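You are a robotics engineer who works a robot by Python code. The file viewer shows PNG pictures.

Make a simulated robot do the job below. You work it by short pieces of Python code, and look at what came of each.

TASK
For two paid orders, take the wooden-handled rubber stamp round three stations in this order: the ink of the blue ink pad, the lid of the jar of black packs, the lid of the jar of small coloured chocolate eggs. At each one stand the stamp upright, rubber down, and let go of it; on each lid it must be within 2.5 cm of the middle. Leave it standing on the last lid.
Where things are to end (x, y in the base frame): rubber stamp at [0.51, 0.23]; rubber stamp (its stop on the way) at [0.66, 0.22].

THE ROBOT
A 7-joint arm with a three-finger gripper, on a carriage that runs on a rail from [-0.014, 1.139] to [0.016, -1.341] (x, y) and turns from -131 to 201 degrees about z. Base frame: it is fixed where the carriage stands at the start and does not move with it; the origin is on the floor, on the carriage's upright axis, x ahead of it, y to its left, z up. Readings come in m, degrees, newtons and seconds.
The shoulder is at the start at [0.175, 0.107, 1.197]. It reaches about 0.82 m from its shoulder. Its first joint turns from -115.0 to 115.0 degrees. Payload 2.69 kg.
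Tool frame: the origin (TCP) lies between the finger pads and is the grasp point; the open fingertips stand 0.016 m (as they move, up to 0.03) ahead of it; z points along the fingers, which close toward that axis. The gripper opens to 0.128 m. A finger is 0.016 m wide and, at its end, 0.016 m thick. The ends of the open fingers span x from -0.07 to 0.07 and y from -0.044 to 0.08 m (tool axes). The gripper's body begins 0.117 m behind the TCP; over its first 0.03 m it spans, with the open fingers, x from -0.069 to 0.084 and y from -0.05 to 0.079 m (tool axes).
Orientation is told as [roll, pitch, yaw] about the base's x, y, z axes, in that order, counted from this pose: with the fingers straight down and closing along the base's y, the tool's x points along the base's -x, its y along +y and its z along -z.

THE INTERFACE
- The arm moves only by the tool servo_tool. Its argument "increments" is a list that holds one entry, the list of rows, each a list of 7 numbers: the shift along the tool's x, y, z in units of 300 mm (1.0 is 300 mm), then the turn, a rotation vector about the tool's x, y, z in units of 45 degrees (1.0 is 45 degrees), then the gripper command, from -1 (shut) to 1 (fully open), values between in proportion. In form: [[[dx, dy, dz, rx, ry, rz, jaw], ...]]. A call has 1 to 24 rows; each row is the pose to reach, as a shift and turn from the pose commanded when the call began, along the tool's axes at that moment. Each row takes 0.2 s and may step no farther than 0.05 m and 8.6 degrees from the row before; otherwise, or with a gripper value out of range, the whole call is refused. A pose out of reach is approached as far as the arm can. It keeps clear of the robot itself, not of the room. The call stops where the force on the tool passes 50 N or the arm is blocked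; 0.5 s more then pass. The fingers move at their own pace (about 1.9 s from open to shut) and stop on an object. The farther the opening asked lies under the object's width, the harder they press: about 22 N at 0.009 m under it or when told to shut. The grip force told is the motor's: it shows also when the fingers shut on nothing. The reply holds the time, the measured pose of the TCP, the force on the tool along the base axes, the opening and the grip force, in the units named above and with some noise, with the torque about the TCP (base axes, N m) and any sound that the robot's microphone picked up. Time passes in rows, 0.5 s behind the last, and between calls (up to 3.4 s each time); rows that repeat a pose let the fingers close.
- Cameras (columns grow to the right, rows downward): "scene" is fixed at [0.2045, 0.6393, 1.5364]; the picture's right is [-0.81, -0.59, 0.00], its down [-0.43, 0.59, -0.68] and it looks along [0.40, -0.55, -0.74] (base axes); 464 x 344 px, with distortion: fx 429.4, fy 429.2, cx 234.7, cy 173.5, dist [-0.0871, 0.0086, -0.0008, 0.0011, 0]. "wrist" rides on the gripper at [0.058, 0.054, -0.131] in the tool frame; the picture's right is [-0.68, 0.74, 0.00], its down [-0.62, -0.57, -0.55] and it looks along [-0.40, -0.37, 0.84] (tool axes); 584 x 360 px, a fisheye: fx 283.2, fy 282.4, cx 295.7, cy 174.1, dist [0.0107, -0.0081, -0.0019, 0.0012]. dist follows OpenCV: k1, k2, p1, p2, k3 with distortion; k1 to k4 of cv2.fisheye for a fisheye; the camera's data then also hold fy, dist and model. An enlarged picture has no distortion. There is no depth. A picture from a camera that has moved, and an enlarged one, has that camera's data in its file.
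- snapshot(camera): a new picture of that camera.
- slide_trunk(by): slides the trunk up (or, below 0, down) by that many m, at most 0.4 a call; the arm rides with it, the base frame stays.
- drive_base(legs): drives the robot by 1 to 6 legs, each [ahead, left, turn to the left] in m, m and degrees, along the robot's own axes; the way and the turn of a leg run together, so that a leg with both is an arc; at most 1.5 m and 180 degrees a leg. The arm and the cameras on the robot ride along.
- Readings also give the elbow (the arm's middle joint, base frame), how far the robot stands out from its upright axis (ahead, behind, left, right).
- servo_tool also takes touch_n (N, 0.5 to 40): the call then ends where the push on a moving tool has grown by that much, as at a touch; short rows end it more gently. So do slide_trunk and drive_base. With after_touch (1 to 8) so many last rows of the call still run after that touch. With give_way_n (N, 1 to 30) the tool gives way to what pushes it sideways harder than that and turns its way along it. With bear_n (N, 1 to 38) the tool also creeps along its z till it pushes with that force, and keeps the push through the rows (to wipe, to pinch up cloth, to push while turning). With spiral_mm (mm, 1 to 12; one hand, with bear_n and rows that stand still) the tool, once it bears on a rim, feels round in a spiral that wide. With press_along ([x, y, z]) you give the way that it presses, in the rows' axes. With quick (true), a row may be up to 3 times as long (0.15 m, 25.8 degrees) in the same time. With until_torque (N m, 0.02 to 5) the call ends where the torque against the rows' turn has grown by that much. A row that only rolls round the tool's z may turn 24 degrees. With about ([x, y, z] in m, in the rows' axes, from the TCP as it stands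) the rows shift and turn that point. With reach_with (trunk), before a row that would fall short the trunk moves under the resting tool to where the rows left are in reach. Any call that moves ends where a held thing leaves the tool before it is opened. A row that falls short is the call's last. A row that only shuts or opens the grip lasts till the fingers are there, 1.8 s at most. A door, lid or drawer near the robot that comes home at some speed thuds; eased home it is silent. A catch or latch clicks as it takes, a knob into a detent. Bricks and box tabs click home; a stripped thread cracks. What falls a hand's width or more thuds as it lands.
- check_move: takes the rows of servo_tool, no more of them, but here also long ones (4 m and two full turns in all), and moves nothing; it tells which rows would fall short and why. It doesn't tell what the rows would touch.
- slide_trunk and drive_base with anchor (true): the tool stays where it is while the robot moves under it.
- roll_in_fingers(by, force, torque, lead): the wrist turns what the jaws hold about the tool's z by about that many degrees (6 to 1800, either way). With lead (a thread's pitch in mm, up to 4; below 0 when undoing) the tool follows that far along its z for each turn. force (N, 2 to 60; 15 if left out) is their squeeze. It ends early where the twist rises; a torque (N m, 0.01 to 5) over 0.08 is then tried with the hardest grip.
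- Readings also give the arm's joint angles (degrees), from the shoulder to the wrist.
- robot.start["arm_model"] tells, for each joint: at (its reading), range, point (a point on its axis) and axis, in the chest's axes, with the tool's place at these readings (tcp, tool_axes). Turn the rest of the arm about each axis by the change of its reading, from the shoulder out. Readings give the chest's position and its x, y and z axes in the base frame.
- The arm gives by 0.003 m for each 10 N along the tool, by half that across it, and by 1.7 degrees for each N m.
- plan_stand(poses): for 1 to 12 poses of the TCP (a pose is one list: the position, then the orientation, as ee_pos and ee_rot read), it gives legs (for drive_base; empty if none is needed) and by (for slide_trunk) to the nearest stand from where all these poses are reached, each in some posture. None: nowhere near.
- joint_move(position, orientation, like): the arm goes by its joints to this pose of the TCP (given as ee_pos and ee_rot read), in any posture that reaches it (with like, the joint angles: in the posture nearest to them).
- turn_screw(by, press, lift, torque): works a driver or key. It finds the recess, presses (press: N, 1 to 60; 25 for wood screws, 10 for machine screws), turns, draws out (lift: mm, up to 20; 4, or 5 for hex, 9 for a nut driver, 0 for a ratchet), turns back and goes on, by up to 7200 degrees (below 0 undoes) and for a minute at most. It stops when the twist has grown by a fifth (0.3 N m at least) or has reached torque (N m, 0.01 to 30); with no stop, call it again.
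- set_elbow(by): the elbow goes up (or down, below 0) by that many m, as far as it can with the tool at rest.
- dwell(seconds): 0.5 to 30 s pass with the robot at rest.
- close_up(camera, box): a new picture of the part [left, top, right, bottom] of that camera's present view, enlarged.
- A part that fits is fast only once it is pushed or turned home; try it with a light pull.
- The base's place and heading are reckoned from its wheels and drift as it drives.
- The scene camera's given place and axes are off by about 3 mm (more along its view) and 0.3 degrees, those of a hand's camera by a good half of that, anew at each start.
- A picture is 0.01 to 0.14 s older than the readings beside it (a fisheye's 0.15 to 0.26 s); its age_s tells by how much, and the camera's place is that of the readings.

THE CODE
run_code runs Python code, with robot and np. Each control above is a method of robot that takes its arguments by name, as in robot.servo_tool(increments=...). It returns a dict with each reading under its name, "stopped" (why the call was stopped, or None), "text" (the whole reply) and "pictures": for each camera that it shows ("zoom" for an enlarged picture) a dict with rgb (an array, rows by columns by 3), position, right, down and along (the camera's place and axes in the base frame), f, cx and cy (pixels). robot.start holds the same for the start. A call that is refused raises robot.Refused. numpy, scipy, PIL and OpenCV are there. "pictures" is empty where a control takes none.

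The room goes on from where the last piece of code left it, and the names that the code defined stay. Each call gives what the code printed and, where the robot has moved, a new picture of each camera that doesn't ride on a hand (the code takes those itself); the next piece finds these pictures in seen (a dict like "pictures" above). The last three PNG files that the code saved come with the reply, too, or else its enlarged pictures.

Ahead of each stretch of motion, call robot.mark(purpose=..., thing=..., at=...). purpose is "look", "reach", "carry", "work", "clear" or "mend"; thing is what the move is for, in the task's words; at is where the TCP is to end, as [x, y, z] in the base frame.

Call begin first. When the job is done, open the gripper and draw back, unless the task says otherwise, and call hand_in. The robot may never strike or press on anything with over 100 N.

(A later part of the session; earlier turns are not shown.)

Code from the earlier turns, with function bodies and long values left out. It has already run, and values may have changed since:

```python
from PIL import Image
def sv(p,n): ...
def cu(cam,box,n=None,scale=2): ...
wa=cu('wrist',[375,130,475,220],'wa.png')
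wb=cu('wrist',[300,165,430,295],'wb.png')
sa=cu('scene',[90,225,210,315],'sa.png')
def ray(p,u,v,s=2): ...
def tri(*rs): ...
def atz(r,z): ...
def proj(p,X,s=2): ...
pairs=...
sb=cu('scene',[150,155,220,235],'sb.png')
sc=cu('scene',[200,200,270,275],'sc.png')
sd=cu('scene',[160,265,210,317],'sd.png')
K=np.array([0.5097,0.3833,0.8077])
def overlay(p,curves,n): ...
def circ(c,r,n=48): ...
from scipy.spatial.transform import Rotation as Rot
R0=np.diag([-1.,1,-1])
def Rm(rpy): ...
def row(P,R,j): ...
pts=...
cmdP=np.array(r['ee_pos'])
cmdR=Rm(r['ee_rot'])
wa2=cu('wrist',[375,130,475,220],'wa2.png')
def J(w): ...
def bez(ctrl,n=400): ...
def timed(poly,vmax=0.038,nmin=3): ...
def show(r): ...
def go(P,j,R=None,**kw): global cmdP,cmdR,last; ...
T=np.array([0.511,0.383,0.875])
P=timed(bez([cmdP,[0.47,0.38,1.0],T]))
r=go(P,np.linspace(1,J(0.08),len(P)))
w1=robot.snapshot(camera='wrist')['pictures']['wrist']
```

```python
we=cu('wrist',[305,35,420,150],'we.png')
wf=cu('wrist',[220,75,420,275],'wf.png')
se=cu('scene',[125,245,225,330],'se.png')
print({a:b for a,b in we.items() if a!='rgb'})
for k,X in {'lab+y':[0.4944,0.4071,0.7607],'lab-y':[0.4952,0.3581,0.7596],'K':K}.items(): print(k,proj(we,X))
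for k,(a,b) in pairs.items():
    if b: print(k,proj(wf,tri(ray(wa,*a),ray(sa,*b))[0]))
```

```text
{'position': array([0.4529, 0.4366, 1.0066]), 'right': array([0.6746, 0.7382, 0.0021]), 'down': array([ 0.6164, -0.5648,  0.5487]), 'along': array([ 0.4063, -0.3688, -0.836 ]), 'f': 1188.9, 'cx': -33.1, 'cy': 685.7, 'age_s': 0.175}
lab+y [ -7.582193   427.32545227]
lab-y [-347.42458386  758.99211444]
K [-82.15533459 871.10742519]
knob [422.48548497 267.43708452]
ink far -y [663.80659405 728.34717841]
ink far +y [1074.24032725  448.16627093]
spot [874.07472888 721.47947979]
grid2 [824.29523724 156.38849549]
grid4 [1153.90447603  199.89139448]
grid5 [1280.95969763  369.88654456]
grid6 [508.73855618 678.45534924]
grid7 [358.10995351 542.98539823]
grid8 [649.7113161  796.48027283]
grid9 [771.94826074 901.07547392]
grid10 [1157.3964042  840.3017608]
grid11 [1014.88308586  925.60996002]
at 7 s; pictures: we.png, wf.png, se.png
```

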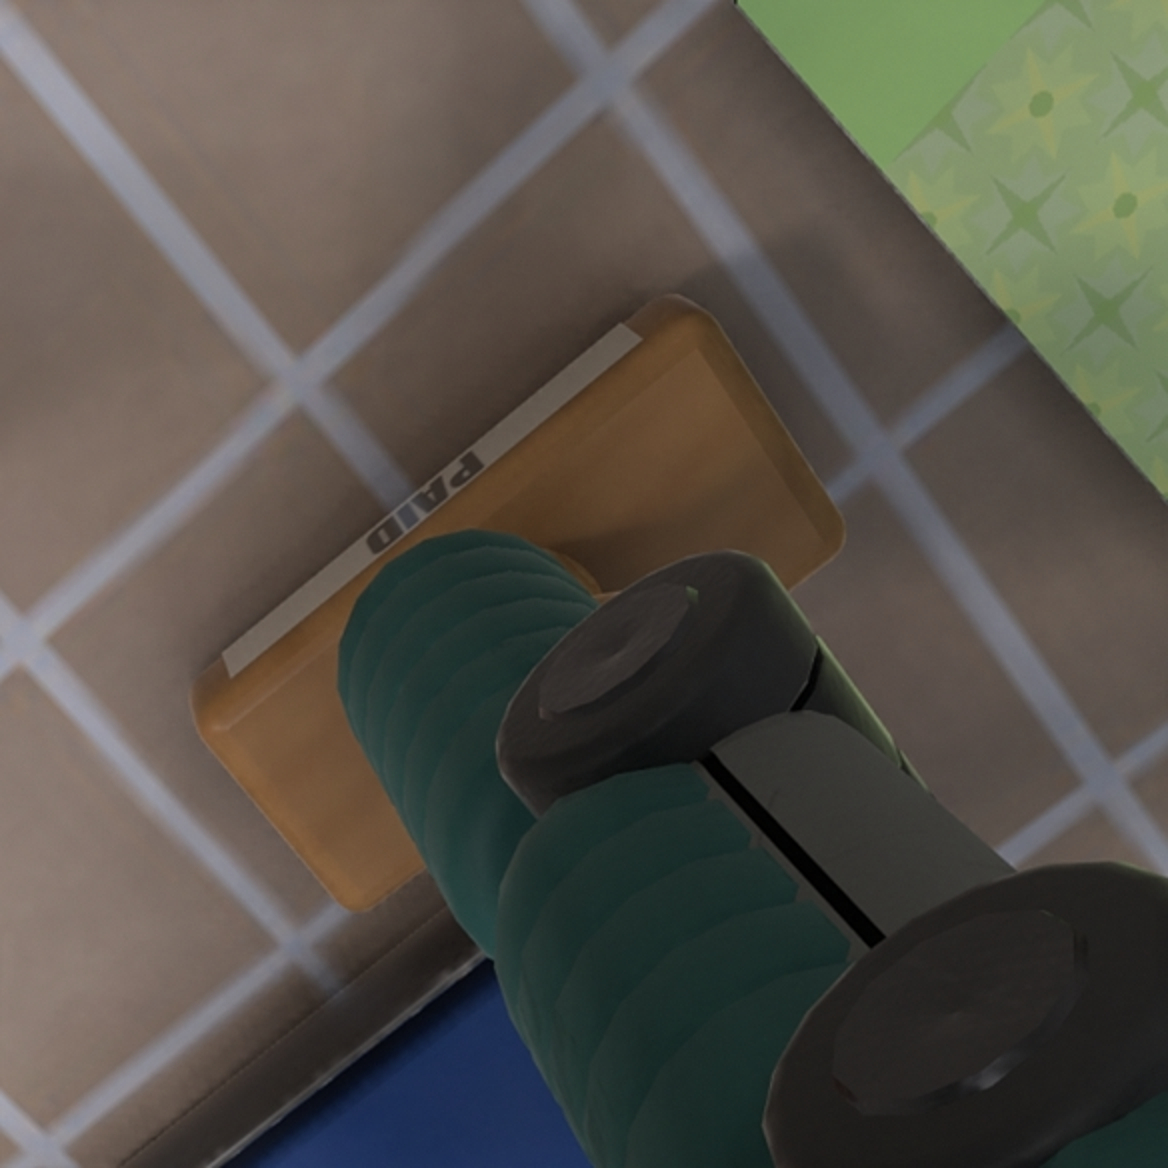

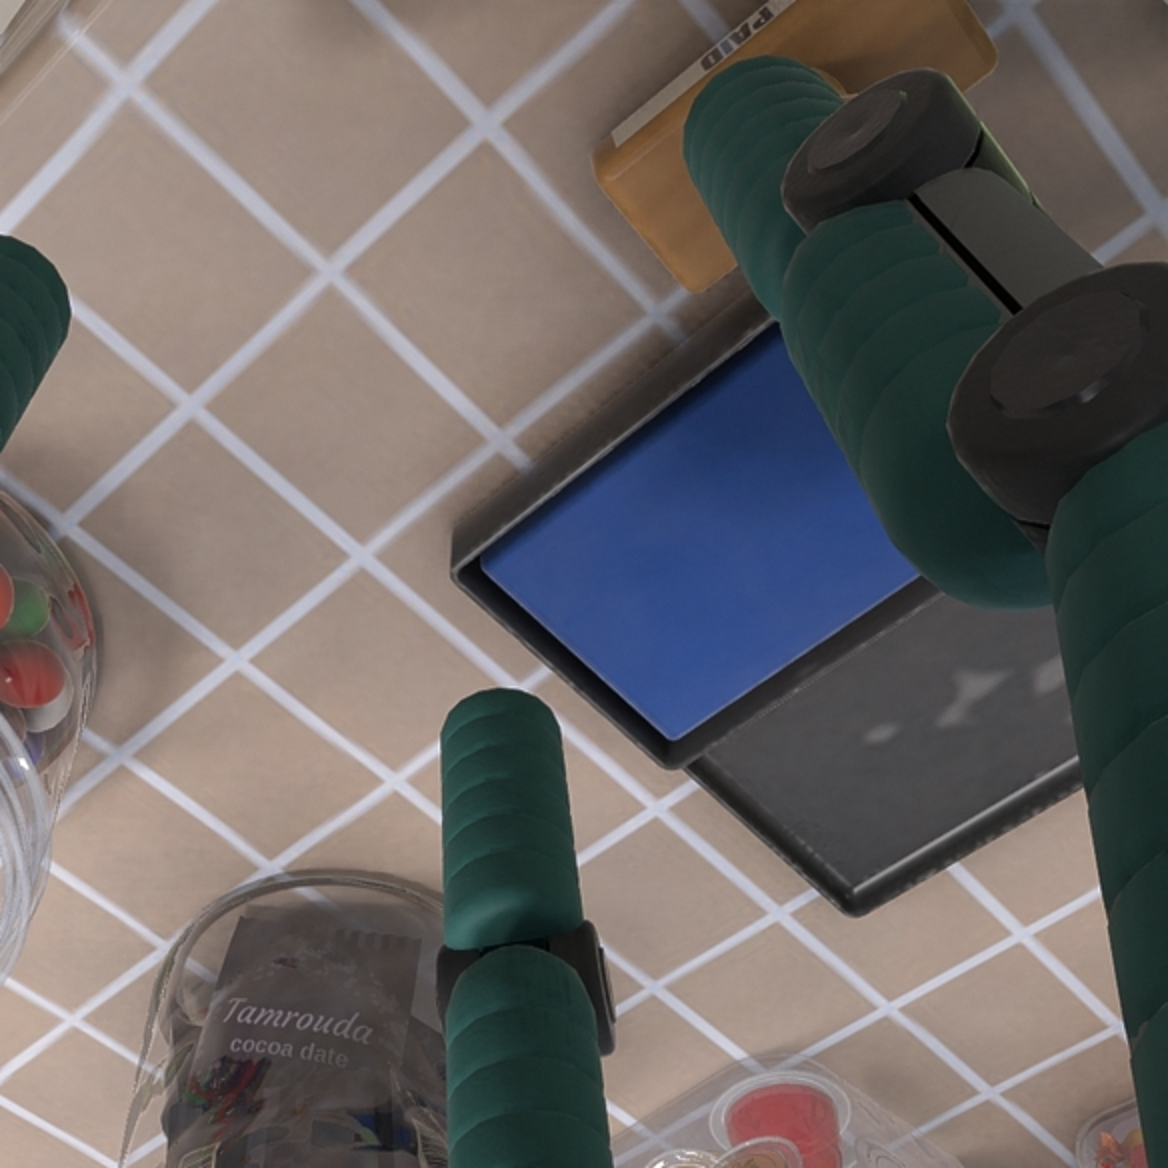

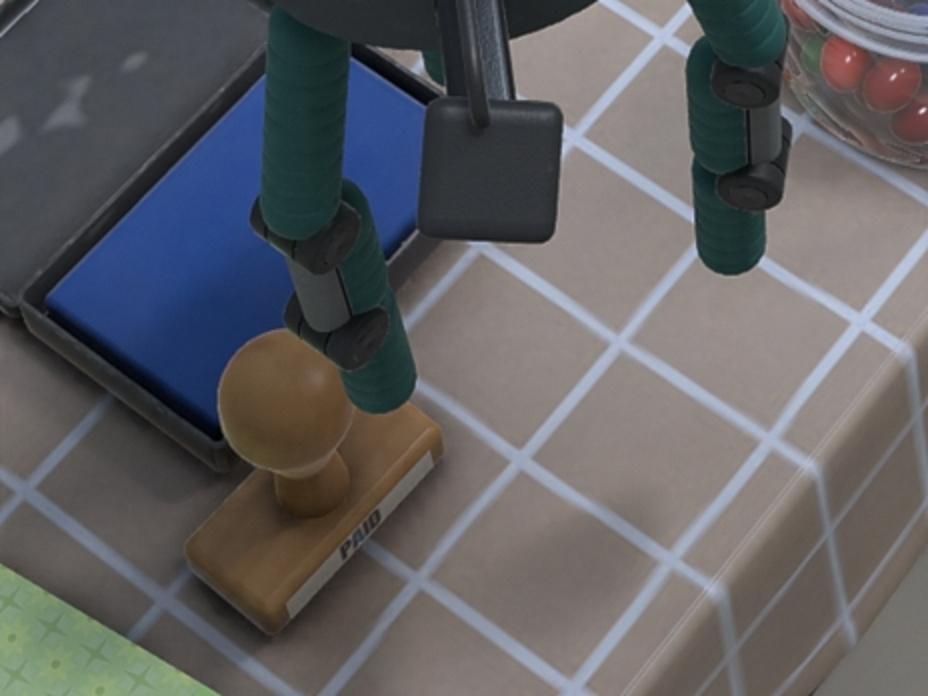

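```python
print('label +y top',tri(ray(we,643,339),ray(se,286,604)),'bot',tri(ray(we,623,322),ray(se,290,619)))
print('label -y top',tri(ray(we,230,678),ray(se,430,451)),'bot',tri(ray(we,222,653),ray(se,433,466)))
print('knob',atz(ray(se,286,399),0.8077))
for z in (0.766,):
    print([atz(ray(se,*c),z) for c in ((184,548),(267,617),(441,428))])
    print([atz(ray(we,*c),z) for c in ((850,545),(705,300),(190,720),(350,920))])
# wrist-wrist triangulation, both after the drive
for k,a,b,c in (('ink',(369,861),(671,741),(510,180)),('spot',(555,852),(880,734),(343,208)),('g7',(90,688),(363,556),(758,280)),('g8',(321,926),(656,809),(504,116)),('g9',(424,1030),(778,912),(386,38)),('g11',(665,1056),(1021,936),(179,51))):
    print(k,tri(ray(wa2,*a),ray(wf,*b)),tri(ray(sa,*c),ray(wf,*b)))
sf=cu('scene',[85,150,275,330],'sf.png')
sg=cu('scene',[130,275,182,327],'sg.png')
wg=cu('wrist',[130,140,330,355],'wg.png')
overlay(wg,[circ([0.652,0.219,0.869],0.045),circ([0.504,0.2275,0.8202],0.054),circ([0.504,0.2275,0.8202],0.032)],'wg.png')
```

```text
label +y top (array([0.5292, 0.4583, 0.763 ]), [0.0008, 0.0008]) bot (array([0.5293, 0.4584, 0.7547]), [0.0007, 0.0007])
label -y top (array([0.5301, 0.4081, 0.7569]), [0.0007, 0.0007]) bot (array([0.5298, 0.4084, 0.7495]), [0.0006, 0.0006])
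knob [0.5436 0.433  0.8077]
[array([0.5561, 0.4631, 0.766 ]), array([0.5285, 0.4637, 0.766 ]), array([0.5274, 0.4045, 0.766 ])]
[array([0.5588, 0.4628, 0.766 ]), array([0.53  , 0.4644, 0.766 ]), array([0.5285, 0.4038, 0.766 ]), array([0.5571, 0.4027, 0.766 ])]
ink (array([0.6414, 0.336 , 0.755 ]), [0.0008, 0.0008]) (array([0.6217, 0.3466, 0.7822]), [0.0003, 0.0003])
spot (array([0.6815, 0.3677, 0.7422]), [0.001, 0.001]) (array([0.6635, 0.3733, 0.7638]), [0.0007, 0.0007])
g7 (array([0.5678, 0.3123, 0.7396]), [0.0007, 0.0007]) (array([0.5649, 0.3146, 0.7443]), [0.0014, 0.0014])
g8 (array([0.666 , 0.315 , 0.7409]), [0.0011, 0.0011]) (array([0.6462, 0.3263, 0.7669]), [0.0001, 0.0001])
g9 (array([0.7132, 0.3168, 0.7416]), [0.0013, 0.0013]) (array([0.697 , 0.3241, 0.7597]), [0.0001, 0.0001])
g11 (array([0.7623, 0.3572, 0.7415]), [0.0012, 0.0012]) (array([0.7428, 0.3625, 0.7595]), [0.0003, 0.0003])
at 7 s; pictures: sf.png, sg.png, wg.png
```

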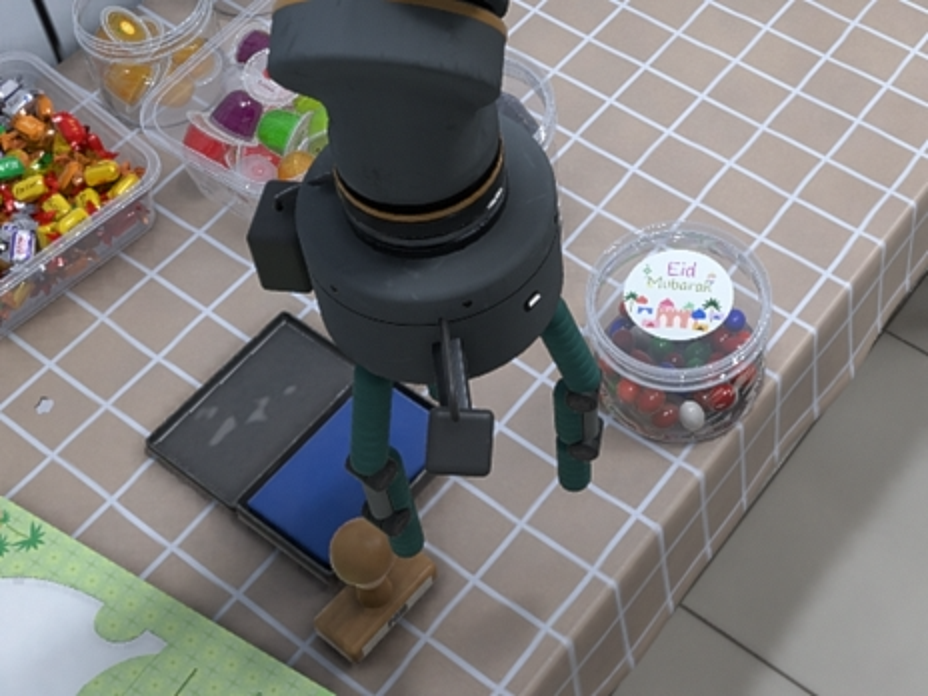

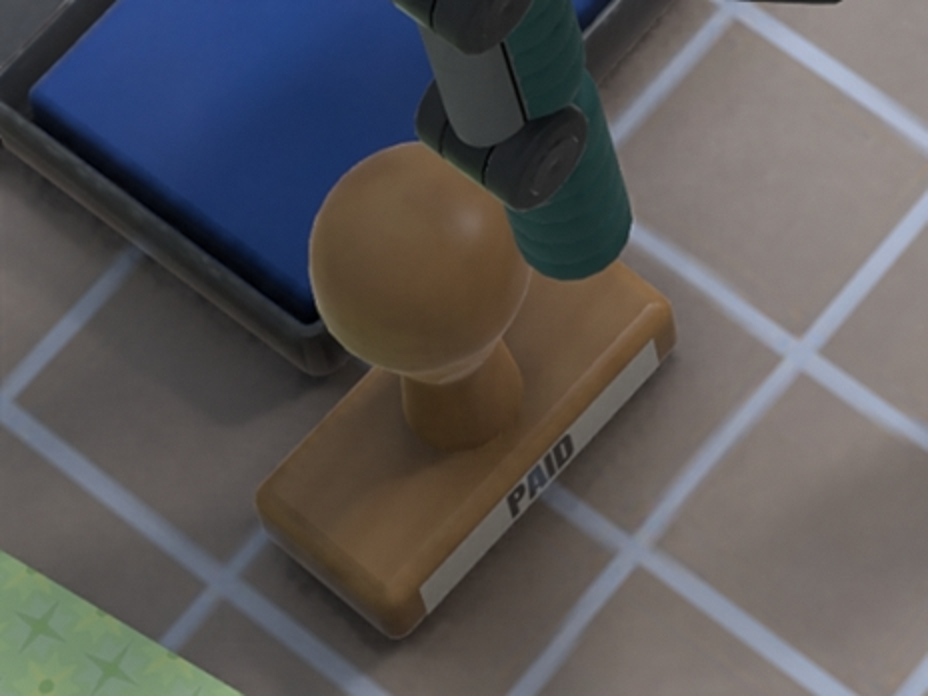

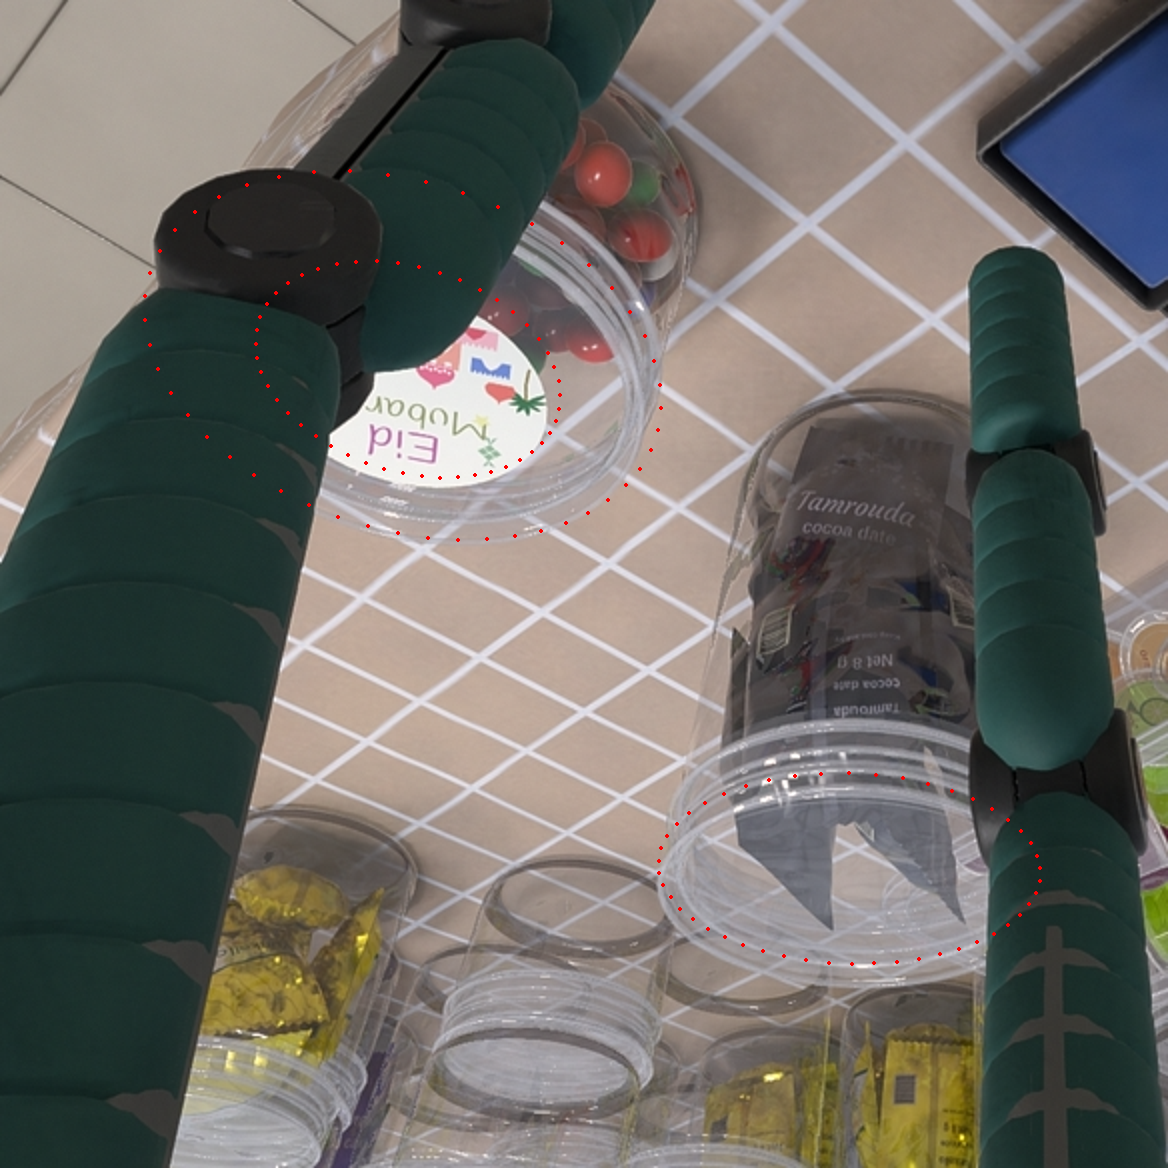

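```python
from scipy.optimize import least_squares
obs=[] # (point,view,pic,uv)
def add(n,*l):
    for v,p,uv in l: obs.append((n,v,p,uv))
for k,(a,b) in pairs.items():
    add(k,('A',wa,a))
    if b: add(k,('S',sa,b))
for k,a in {'knob':(335,508),'ink far -y':(369,861),'ink far +y':(777,613),'spot':(555,852),'grid1':(455,217),'grid2':(574,368),'grid3':(747,251),'grid4':(853,402),'grid5':(957,540),'grid6':(207,811),'grid7':(90,688),'grid8':(321,926),'grid9':(424,1030),'grid10':(814,968),'grid11':(665,1056)}.items(): add(k,('B',wa2,a))
for k,a in {'ink far -y':(671,741),'spot':(880,734),'grid7':(363,556),'grid8':(656,809),'grid9':(778,912),'grid11':(1021,936)}.items(): add(k,('C',wf,a))
add('grid1',('C',we,(298,380))); add('grid3',('C',we,(884,453))); add('grid4',('C',we,(1102,785)))
obs=[o for o in obs if not (o[0]=='grid1' and o[1]=='C')]
add('grid1',('C',we,(298,380)),('S',se,(417,580))); add('grid3',('S',se,(164,601)))
add('palm',('A',wb,(422,420)),('S',sc,(350,259)),('C',wg,(526,402)))
add('stick',('A',wb,(318,408)),('S',sc,(465,255)))
add('tip1',('A',wb,(631,941)),('S',sb,(448,122)),('C',wg,(832,930)))
add('tip2',('A',wb,(762,936)),('S',sb,(316,149)),('C',wg,(964,923)))
add('blid',('A',wb,(680,878)),('S',sb,(427,192)))
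add('l+t',('C',we,(643,339)),('S',sg,(421,588)));add('l+b',('C',we,(623,322)),('S',sg,(427,614)))
add('l-t',('C',we,(230,678)),('S',sg,(654,339)));add('l-b',('C',we,(222,653)),('S',sg,(659,364)))
add('ol+t',('A',wa,(336,256)),('S',sd,(450,590)));add('ol-t',('A',wa,(120,404)),('S',sd,(660,341)))
def corr(p,v,c):
    q=dict(p); d=c[v].copy()
    if v!='S': d=d+c['M']
    Rr=Rot.from_rotvec(d[3:]).as_matrix()
    q['position']=p['position']+d[:3]
    for a in('right','down','along'): q[a]=Rr@p[a]
    return q
def solve():
    names=sorted({o[0] for o in obs}); views=['M']+sorted({o[1] for o in obs})
    sig={v:np.r_[[0.0006]*3,[np.radians(0.07)]*3] for v in views}
    sig['M']=np.r_[[0.0015]*3,[np.radians(0.17)]*3]; sig['S']=np.r_[[0.004]*3,[np.radians(0.3)]*3]; sig['A']=np.r_[0.002,0.003,0.0006,[np.radians(0.1)]*3]
    X0=[tri(*[ray(o[2],*o[3]) for o in obs if o[0]==n])[0] for n in names]
    def un(x): return {v:x[6*i:6*i+6] for i,v in enumerate(views)},dict(zip(names,x[6*len(views):-1].reshape(-1,3))),x[-1]
    def f(x):
        c,X,zt=un(x); res=[c[v]/sig[v] for v in views]
        for n,v,p,uv in obs: res.append((proj(corr(p,v,c),X[n])-uv)/2.0)
        res.append([(X[n][2]-zt)/0.0003 for n in names if n.startswith('grid')])
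        res.append([(X[a][2]-X[b][2])/0.0003 for a,b in(('l+t','l-t'),('l+b','l-b'),('l+t','ol+t'),('l+t','ol-t'),('palm','stick'))])
        return np.concatenate(res)
    s=least_squares(f,np.r_[np.zeros(6*len(views)),np.ravel(X0),0.745],x_scale=0.001,loss='soft_l1')
    print('cost',s.cost,len(s.fun),np.abs(s.fun).max())
    return un(s.x)
C,X,zt=solve()
print(zt)
for v in C: print(v,(C[v][:3]*1000).round(1),np.degrees(C[v][3:]).round(2))
for n in X: print(n,X[n].round(4))
print('new knob',atz(ray(corr(sg,'S',C),420,256),X['knob'][2]))
zi=X['ink far -y'][2]
ink=np.array([atz(ray(corr(sa,'S',C),*c),zi) for c in ((510,180),(260,434),(426,558),(672,290))]);print(ink,ink.mean(0))
print([atz(ray(corr(we,'C',C),*c),zt+0.016) for c in ((850,545),(705,300),(190,720),(350,920))])
```

```text
cost 21.900709087077487 204 2.450262307493773
0.7467286157780852
M [ 0.5 -0.3 -0.5] [ 0.03 -0.1  -0.03]
A [-0.1 -0.4  0.3] [-0.03 -0.08 -0.12]
B [0.9 0.2 0.1] [ 0.02 -0.03  0.03]
C [-0.6 -0.2 -0.5] [-0.    0.05  0.01]
S [-5.9  2.3  8.3] [-0.07 -0.17  0.23]
blid [0.6576 0.2155 0.866 ]
grid1 [0.5145 0.4314 0.7467]
grid10 [0.7545 0.3981 0.7467]
grid11 [0.757  0.3582 0.7468]
grid2 [0.5624 0.4328 0.7467]
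grid3 [0.5611 0.4716 0.7467]
grid4 [0.6094 0.4719 0.7467]
grid5 [0.6573 0.474  0.7468]
grid6 [0.6128 0.3153 0.7467]
grid7 [0.5646 0.3148 0.7466]
grid8 [0.6616 0.3171 0.7467]
grid9 [0.709  0.3183 0.7467]
ink far +y [0.6354 0.4361 0.7607]
ink far -y [0.6368 0.3378 0.7614]
knob [0.5111 0.3825 0.8074]
l+b [0.5304 0.4584 0.7525]
l+t [0.5304 0.4581 0.7608]
l-b [0.5292 0.4088 0.7524]
l-t [0.5292 0.4086 0.7608]
ol+t [0.4959 0.4063 0.7608]
ol-t [0.4962 0.3572 0.7608]
palm [0.5248 0.2421 0.8218]
spot [0.6745 0.3692 0.7508]
stick [0.5049 0.226  0.8218]
tip1 [0.6698 0.1934 0.8664]
tip2 [0.6906 0.2196 0.8661]
new knob [0.5452 0.433  0.8074]
[[0.6363 0.3381 0.7614]
 [0.635  0.4363 0.7614]
 [0.5737 0.4356 0.7614]
 [0.5751 0.3376 0.7614]] [0.605025 0.3869   0.7614  ]
[array([0.56  , 0.4627, 0.7627]), array([0.5309, 0.4643, 0.7627]), array([0.5293, 0.4031, 0.7627]), array([0.5582, 0.402 , 0.7627])]
at 7 s; pictures: none, as the robot has not moved
```

```python
tcp=np.array(last['ee_pos'])
def onvert(r,xy):
    return tri(r,(np.array([*xy,0.]),np.array([0,0,1.])))
for rad in (0.04,0.048):
    xy=tcp[:2]+rad*np.array([0.866,-0.5])
    print(rad,[ (onvert(ray(corr(wg,'C',C),*uv),xy)[0][2]-tcp[2]).round(4) for uv in ((1015,248),(1025,452),(1045,768))], onvert(ray(corr(wg,'C',C),1025,452),xy))
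xy=tcp[:2]+0.048*np.array([-0.866,-0.5])
print([onvert(ray(corr(se,'S',C),*uv),xy) for uv in ((731,250),(722,150),(718,55))])
wh=cu('wrist',[150,90,270,210],'wh.png')
```

```text
0.04 [np.float64(-0.0217), np.float64(0.0227), np.float64(0.0654)] (array([0.5456, 0.3629, 0.8972]), [0.0001, 0.0001])
0.048 [np.float64(-0.0319), np.float64(0.0154), np.float64(0.0611)] (array([0.5522, 0.3585, 0.8899]), [0.0005, 0.0005])
[(array([0.4692, 0.3588, 0.8504]), [0.0002, 0.0002]), (array([0.4691, 0.3587, 0.8938]), [0.0003, 0.0003]), (array([0.4688, 0.3584, 0.9317]), [0.0008, 0.0008])]
at 7 s; pictures: wh.png
```

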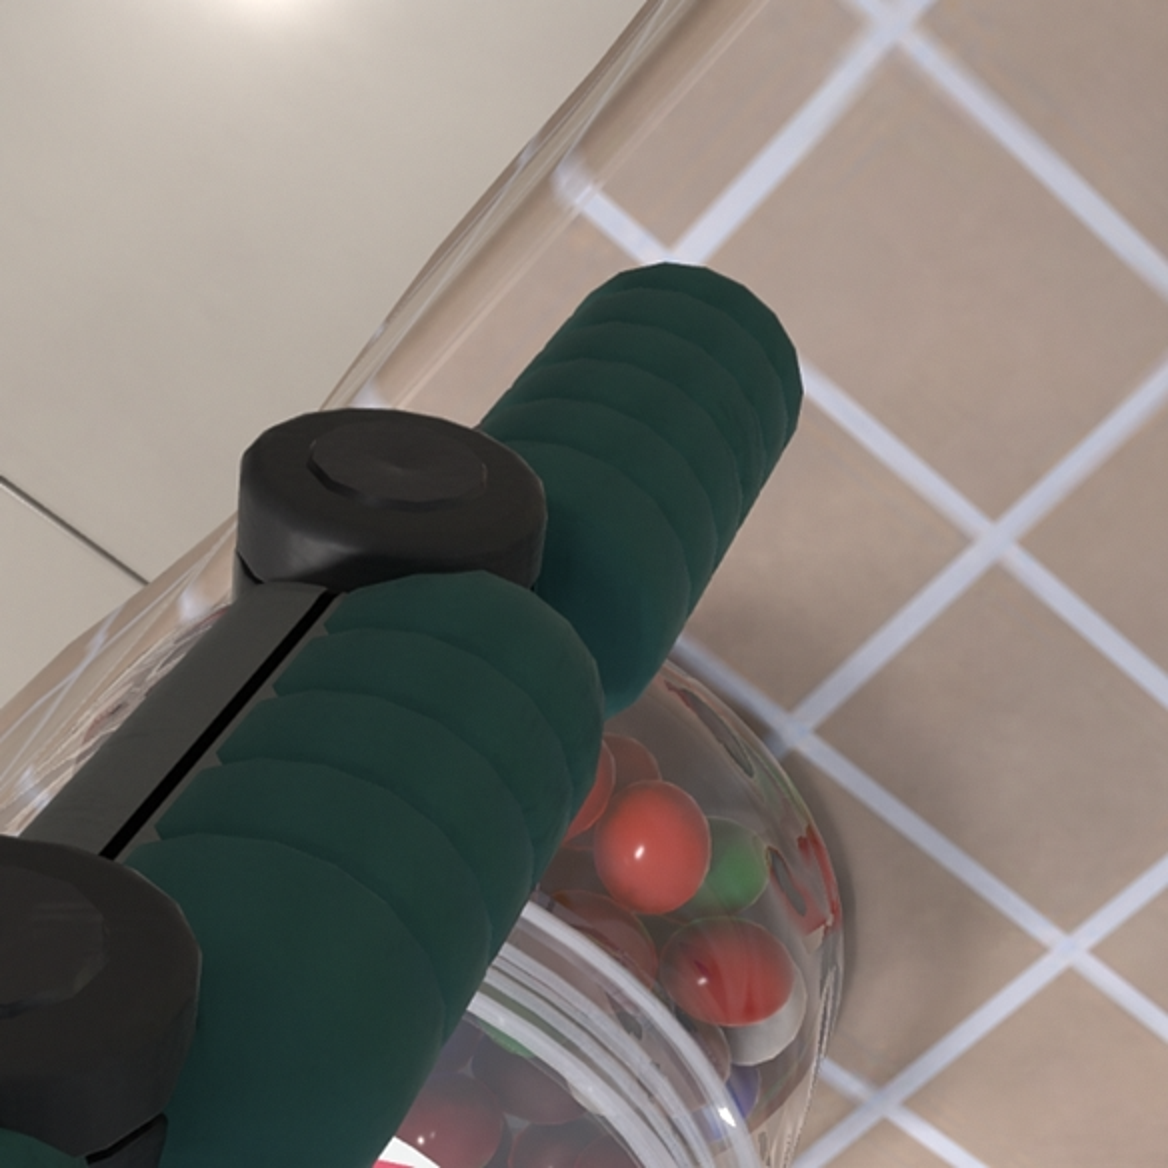

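```python
G=np.array([0.545,0.433,0.811])
robot.mark(purpose='reach',thing='rubber stamp',at=G.tolist())
P=timed(bez([cmdP,[G[0],G[1],0.877],[G[0],G[1],0.87],G]),vmax=0.022)
r=go(P,np.linspace(J(0.08),J(0.06),len(P)))
w2=cu('wrist',[215,90,385,260],'w2.png')
s2=cu('scene',[115,255,205,335],'s2.png')
Kn=np.array([0.5452,0.433,0.8074]);print(proj(w2,Kn))
```

```text
clock: 9.0
ee_pos: [0.5444, 0.4345, 0.8109]
ee_rot: [0.0, 0.3, 0.2]
ft_force: [-0.3, 0.4, -0.3]
wrist_torque: [0.01, 0.01, 0.02]
gripper_width: 0.0602
finger_force: 0.1
joint angles: [-3.8, -35.5, 71.2, 79.6, -8.4, 34.1, 30.2]
elbow: [0.4328, 0.3439, 1.2755]
joints allow a turn about the tool's z of: [140.0, -200.0]
trunk travel left (down, up): [-0.834, 0.156]
robot x, y, heading: [-0.0003, 0.1504, 0.1]
stands out: [0.616, 0.218, 1.198, 1.705]
chest position: [-0.0018, 0.1537, 1.218]
chest axes: [[1.0, 0.0, 0.0], [0.0, 1.0, 0.0], [0.0, 0.0, 1.0]]
[539.86990179 503.65185884]
at 9 s; pictures: scene, w2.png, s2.png
```

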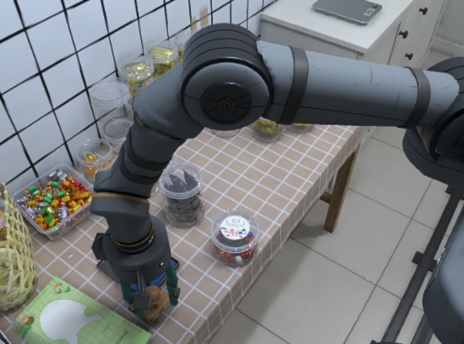

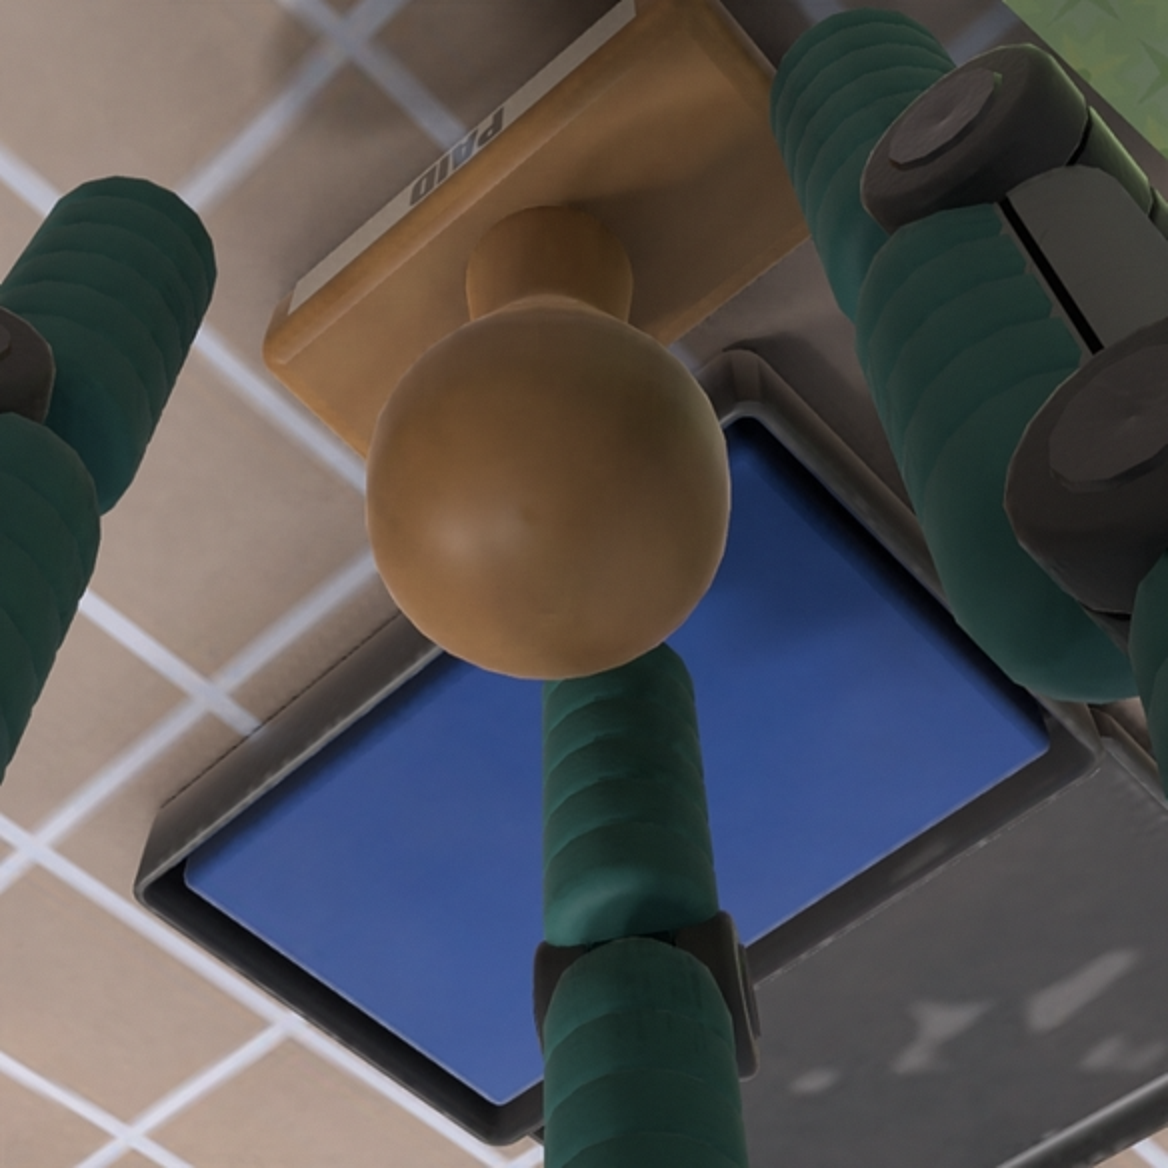

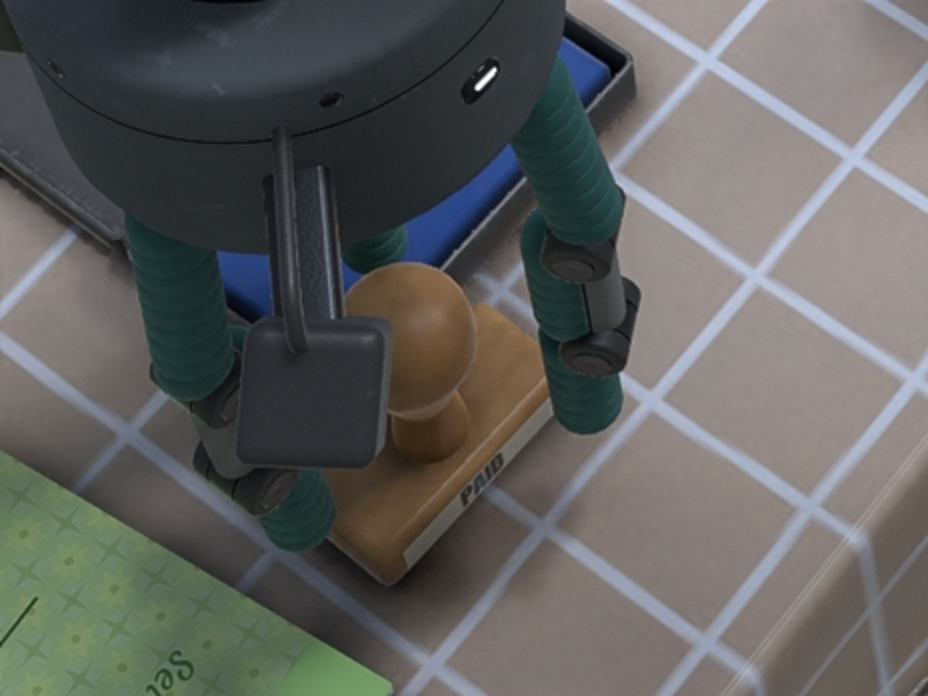

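```python
r=go([cmdP],J(0.02))
w3=cu('wrist',[215,75,385,245],'w3.png')
C['D']=np.zeros(6)
print([atz(ray(corr(w2,'D',C),*c),0.7612) for c in ((183,880),(750,410),(1052,745),(498,1108))])
```

```text
clock: 10.2
ee_pos: [0.5444, 0.4344, 0.811]
ee_rot: [0.0, 0.3, 0.2]
ft_force: [-0.4, 0.4, -0.3]
mean force: [0.23, -0.18, 0.15]
wrist_torque: [0.0, -0.01, 0.0]
gripper_width: 0.0303
finger_force: 19.7
joint angles: [-3.8, -35.6, 71.1, 79.6, -8.4, 34.0, 30.3]
elbow: [0.4328, 0.3439, 1.2755]
joints allow a turn about the tool's z of: [140.0, -200.0]
trunk travel left (down, up): [-0.834, 0.156]
robot x, y, heading: [-0.0003, 0.1504, 0.1]
stands out: [0.616, 0.218, 1.198, 1.705]
chest position: [-0.0018, 0.1536, 1.218]
chest axes: [[1.0, 0.0, 0.0], [0.0, 1.0, 0.0], [0.0, 0.0, 1.0]]
[array([0.5766, 0.3396, 0.7612]), array([0.5727, 0.4397, 0.7612]), array([0.6354, 0.4378, 0.7612]), array([0.6373, 0.3398, 0.7612])]
at 10 s; pictures: scene, w3.png
```

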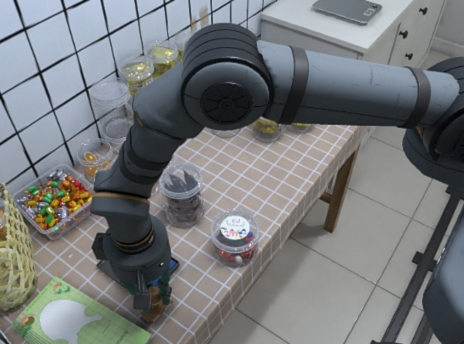

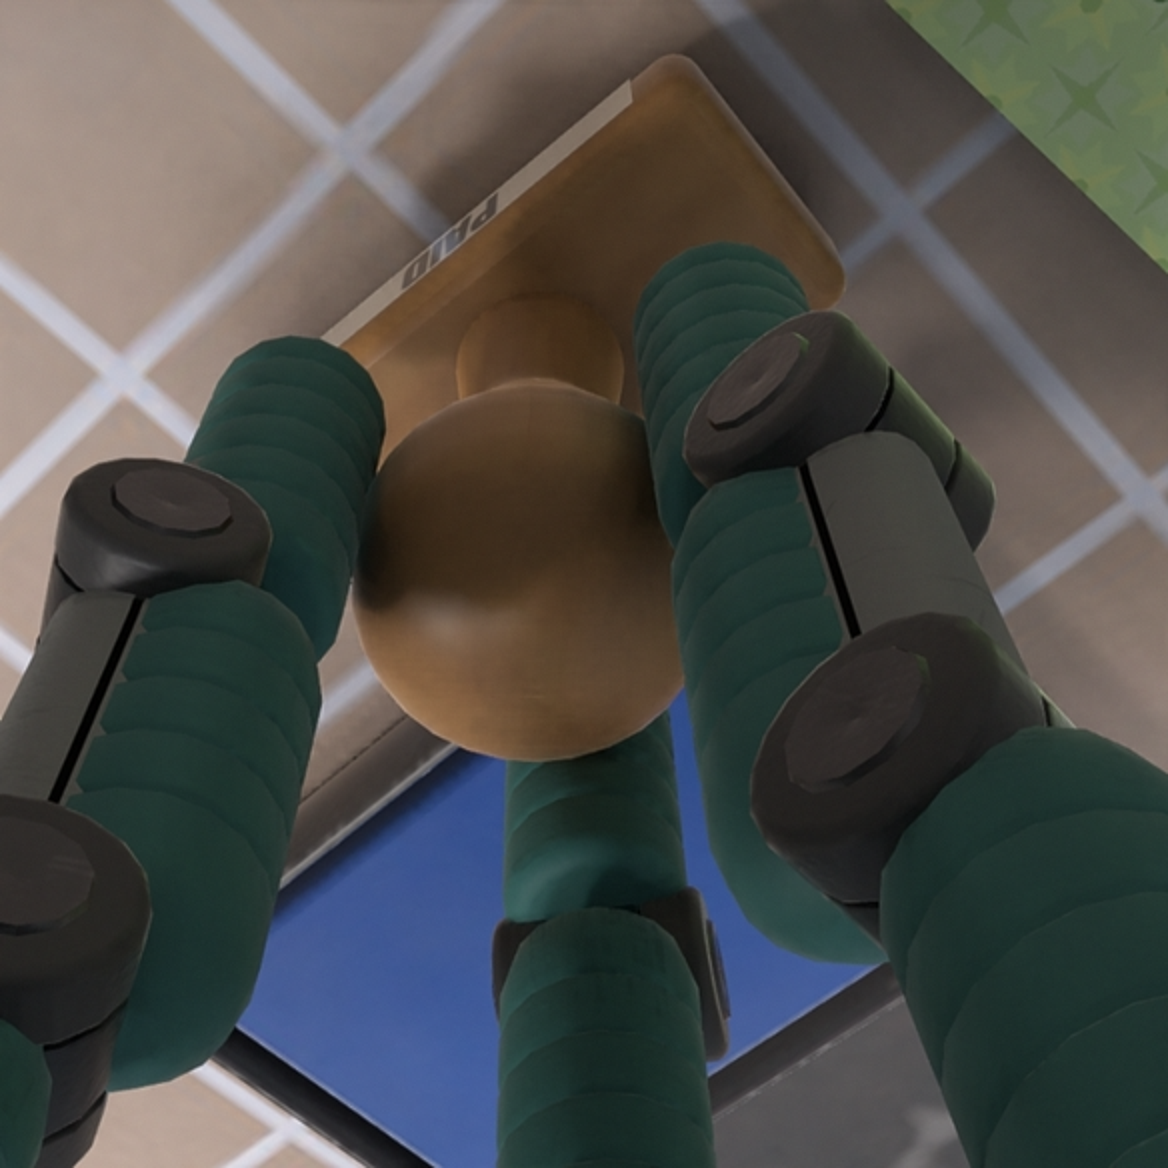

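```python
H=0.811-zt
S1=np.array([0.605,0.388,0.7612+H])
robot.mark(purpose='carry',thing='rubber stamp to the ink of the blue ink pad',at=S1.round(4).tolist())
up=lambda h:np.array([0,0,h])
poly=bez([cmdP,cmdP+up(0.045),cmdP+up(0.07),S1+up(0.055),S1+up(0.035),S1+up(0.008)])
print([(p-cmdP).round(3) for p in poly[::40]])
r=go(timed(poly,vmax=0.024),J(0.02))
assert not r['stopped'] and r['gripper_width']>0.027
r=go([S1+up(h) for h in (0.005,0.003,0.0015,0,-0.0015,-0.003,-0.0045)],J(0.02),touch_n=3)
w4=cu('wrist',[215,75,385,245],'w4.png')
s4=cu('scene',[100,215,210,315],'s4.png')
```

```text
[array([0., 0., 0.]), array([ 0.001, -0.   ,  0.02 ]), array([ 0.003, -0.003,  0.037]), array([ 0.01 , -0.007,  0.049]), array([ 0.019, -0.014,  0.056]), array([ 0.03 , -0.023,  0.059]), array([ 0.041, -0.031,  0.058]), array([ 0.05 , -0.038,  0.053]), array([ 0.057, -0.042,  0.046]), array([ 0.06 , -0.045,  0.035])]
clock: 12.5
ee_pos: [0.6028, 0.3889, 0.8321]
ee_rot: [0.0, 0.2, 0.3]
ft_force: [-0.2, -0.4, 0.1]
wrist_torque: [-0.01, 0.03, -0.02]
gripper_width: 0.0303
finger_force: 19.6
joint angles: [-2.5, -27.9, 71.4, 71.7, -11.0, 43.1, 19.0]
elbow: [0.4597, 0.3038, 1.2754]
joints allow a turn about the tool's z of: [160.0, -190.0]
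trunk travel left (down, up): [-0.834, 0.156]
robot x, y, heading: [-0.0003, 0.1504, 0.1]
stands out: [0.675, 0.218, 1.198, 1.705]
chest position: [-0.0018, 0.1537, 1.218]
chest axes: [[1.0, 0.0, 0.0], [0.0, 1.0, -0.0001], [0.0, 0.0001, 1.0]]
clock: 14.3
ee_pos: [0.6057, 0.389, 0.8241]
ee_rot: [0.0, 0.3, 0.2]
ft_force: [1.0, 0.2, -0.1]
wrist_torque: [0.0, 0.02, 0.02]
gripper_width: 0.0303
finger_force: 19.5
joint angles: [-2.9, -27.4, 72.6, 70.5, -11.0, 43.1, 18.8]
elbow: [0.459, 0.3023, 1.2711]
joints allow a turn about the tool's z of: [160.0, -190.0]
trunk travel left (down, up): [-0.835, 0.155]
robot x, y, heading: [-0.0003, 0.1504, 0.1]
stands out: [0.677, 0.219, 1.198, 1.705]
chest position: [-0.002, 0.1536, 1.218]
chest axes: [[1.0, 0.0, 0.0001], [0.0, 1.0, 0.0], [-0.0001, 0.0, 1.0]]
stopped in row 7: the force on the tool changed by as much as was asked; the commanded pose now lies on the row's line, as far along as the tool got
at 14 s; pictures: scene, w4.png, s4.png
```

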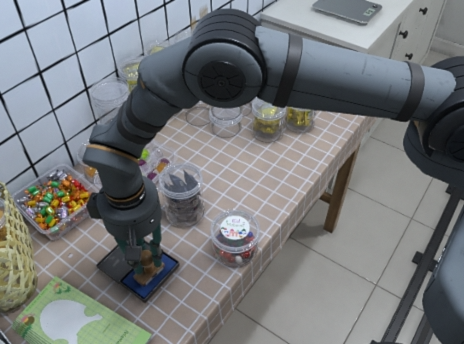

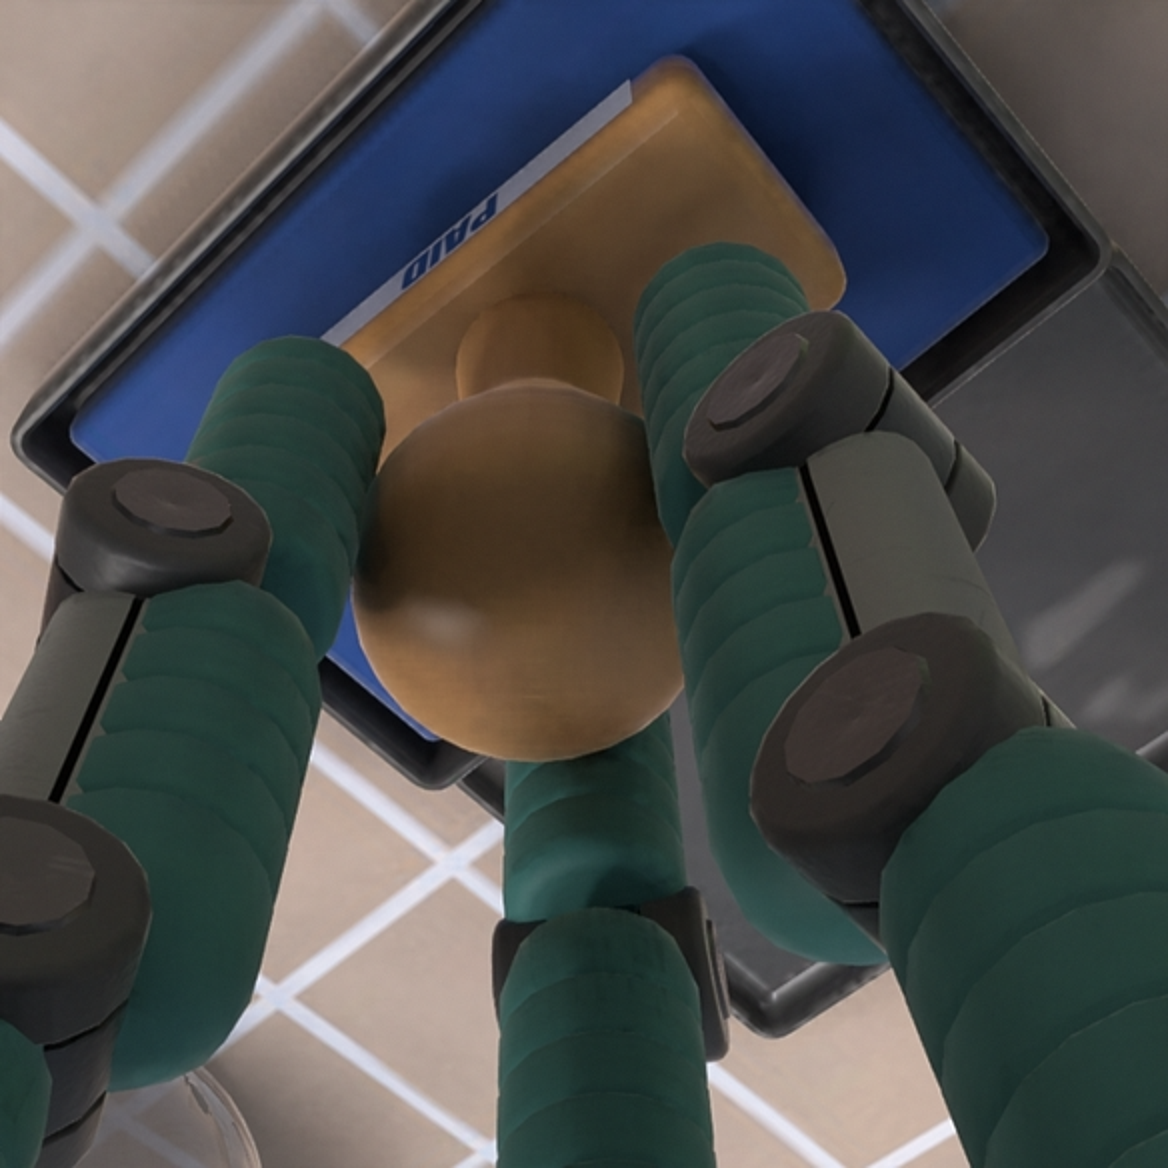

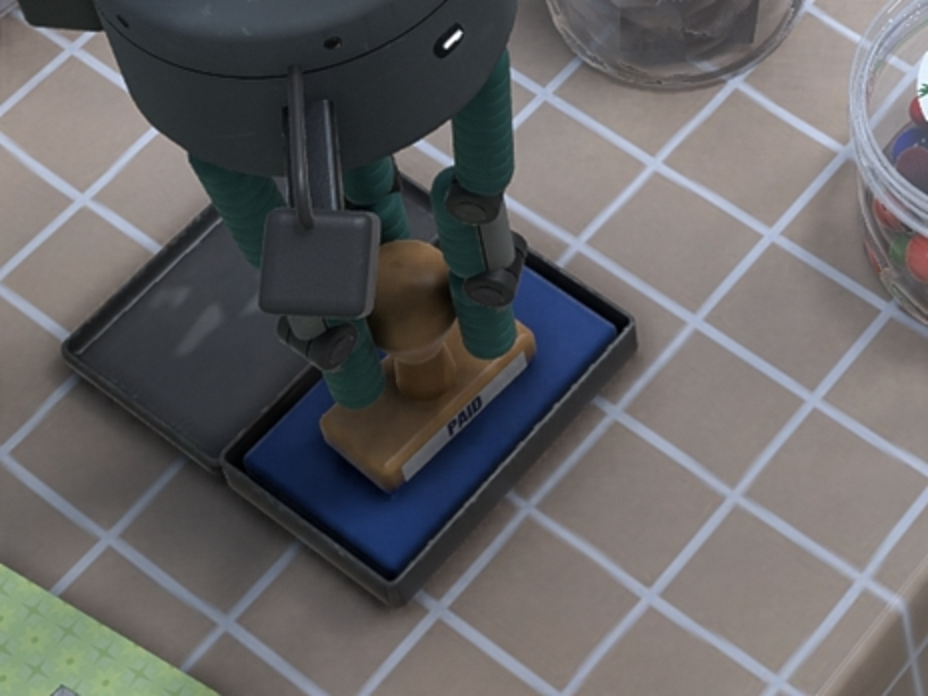

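```python
cmdP=np.array([0.605,0.388,0.8241])
robot.mark(purpose='clear',thing='rubber stamp on the ink of the blue ink pad',at=cmdP.tolist())
r=go([cmdP],J(0.08))
r=robot.dwell(seconds=1.0); show(r)
w5=cu('wrist',[215,75,385,245],'w5.png')
s5=cu('scene',[100,215,210,315],'s5.png')
s5b=cu('scene',[140,150,280,280])
overlay(corr(s5b,'S',C),[circ(X['blid'],0.046),circ(X['stick'],0.032)],'s5b.png')
```

```text
clock: 15.5
ee_pos: [0.6057, 0.389, 0.8241]
ee_rot: [0.0, 0.3, 0.2]
ft_force: [0.7, 0.0, 0.1]
mean force: [0.14, 0.18, 0.2]
wrist_torque: [0.01, 0.01, 0.04]
gripper_width: 0.0801
finger_force: 0.1
joint angles: [-2.9, -27.4, 72.6, 70.5, -11.0, 43.1, 18.9]
elbow: [0.459, 0.3023, 1.2711]
joints allow a turn about the tool's z of: [160.0, -190.0]
trunk travel left (down, up): [-0.835, 0.155]
robot x, y, heading: [-0.0003, 0.1504, 0.1]
stands out: [0.677, 0.219, 1.198, 1.705]
chest position: [-0.0018, 0.1536, 1.218]
chest axes: [[1.0, 0.0, 0.0], [0.0, 1.0, 0.0], [0.0, 0.0, 1.0]]
{'stopped': None, 'clock': 16.5, 'ee_pos': [0.6057, 0.389, 0.8241], 'ee_rot': [0.0, 0.3, 0.2], 'ft_force': [-0.3, -1.1, 0.5], 'wrist_torque': [0.04, 0.0, -0.03], 'gripper_width': 0.0801, 'finger_force': 0.0}
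at 17 s; pictures: scene, w5.png, s5.png, s5b.png
```

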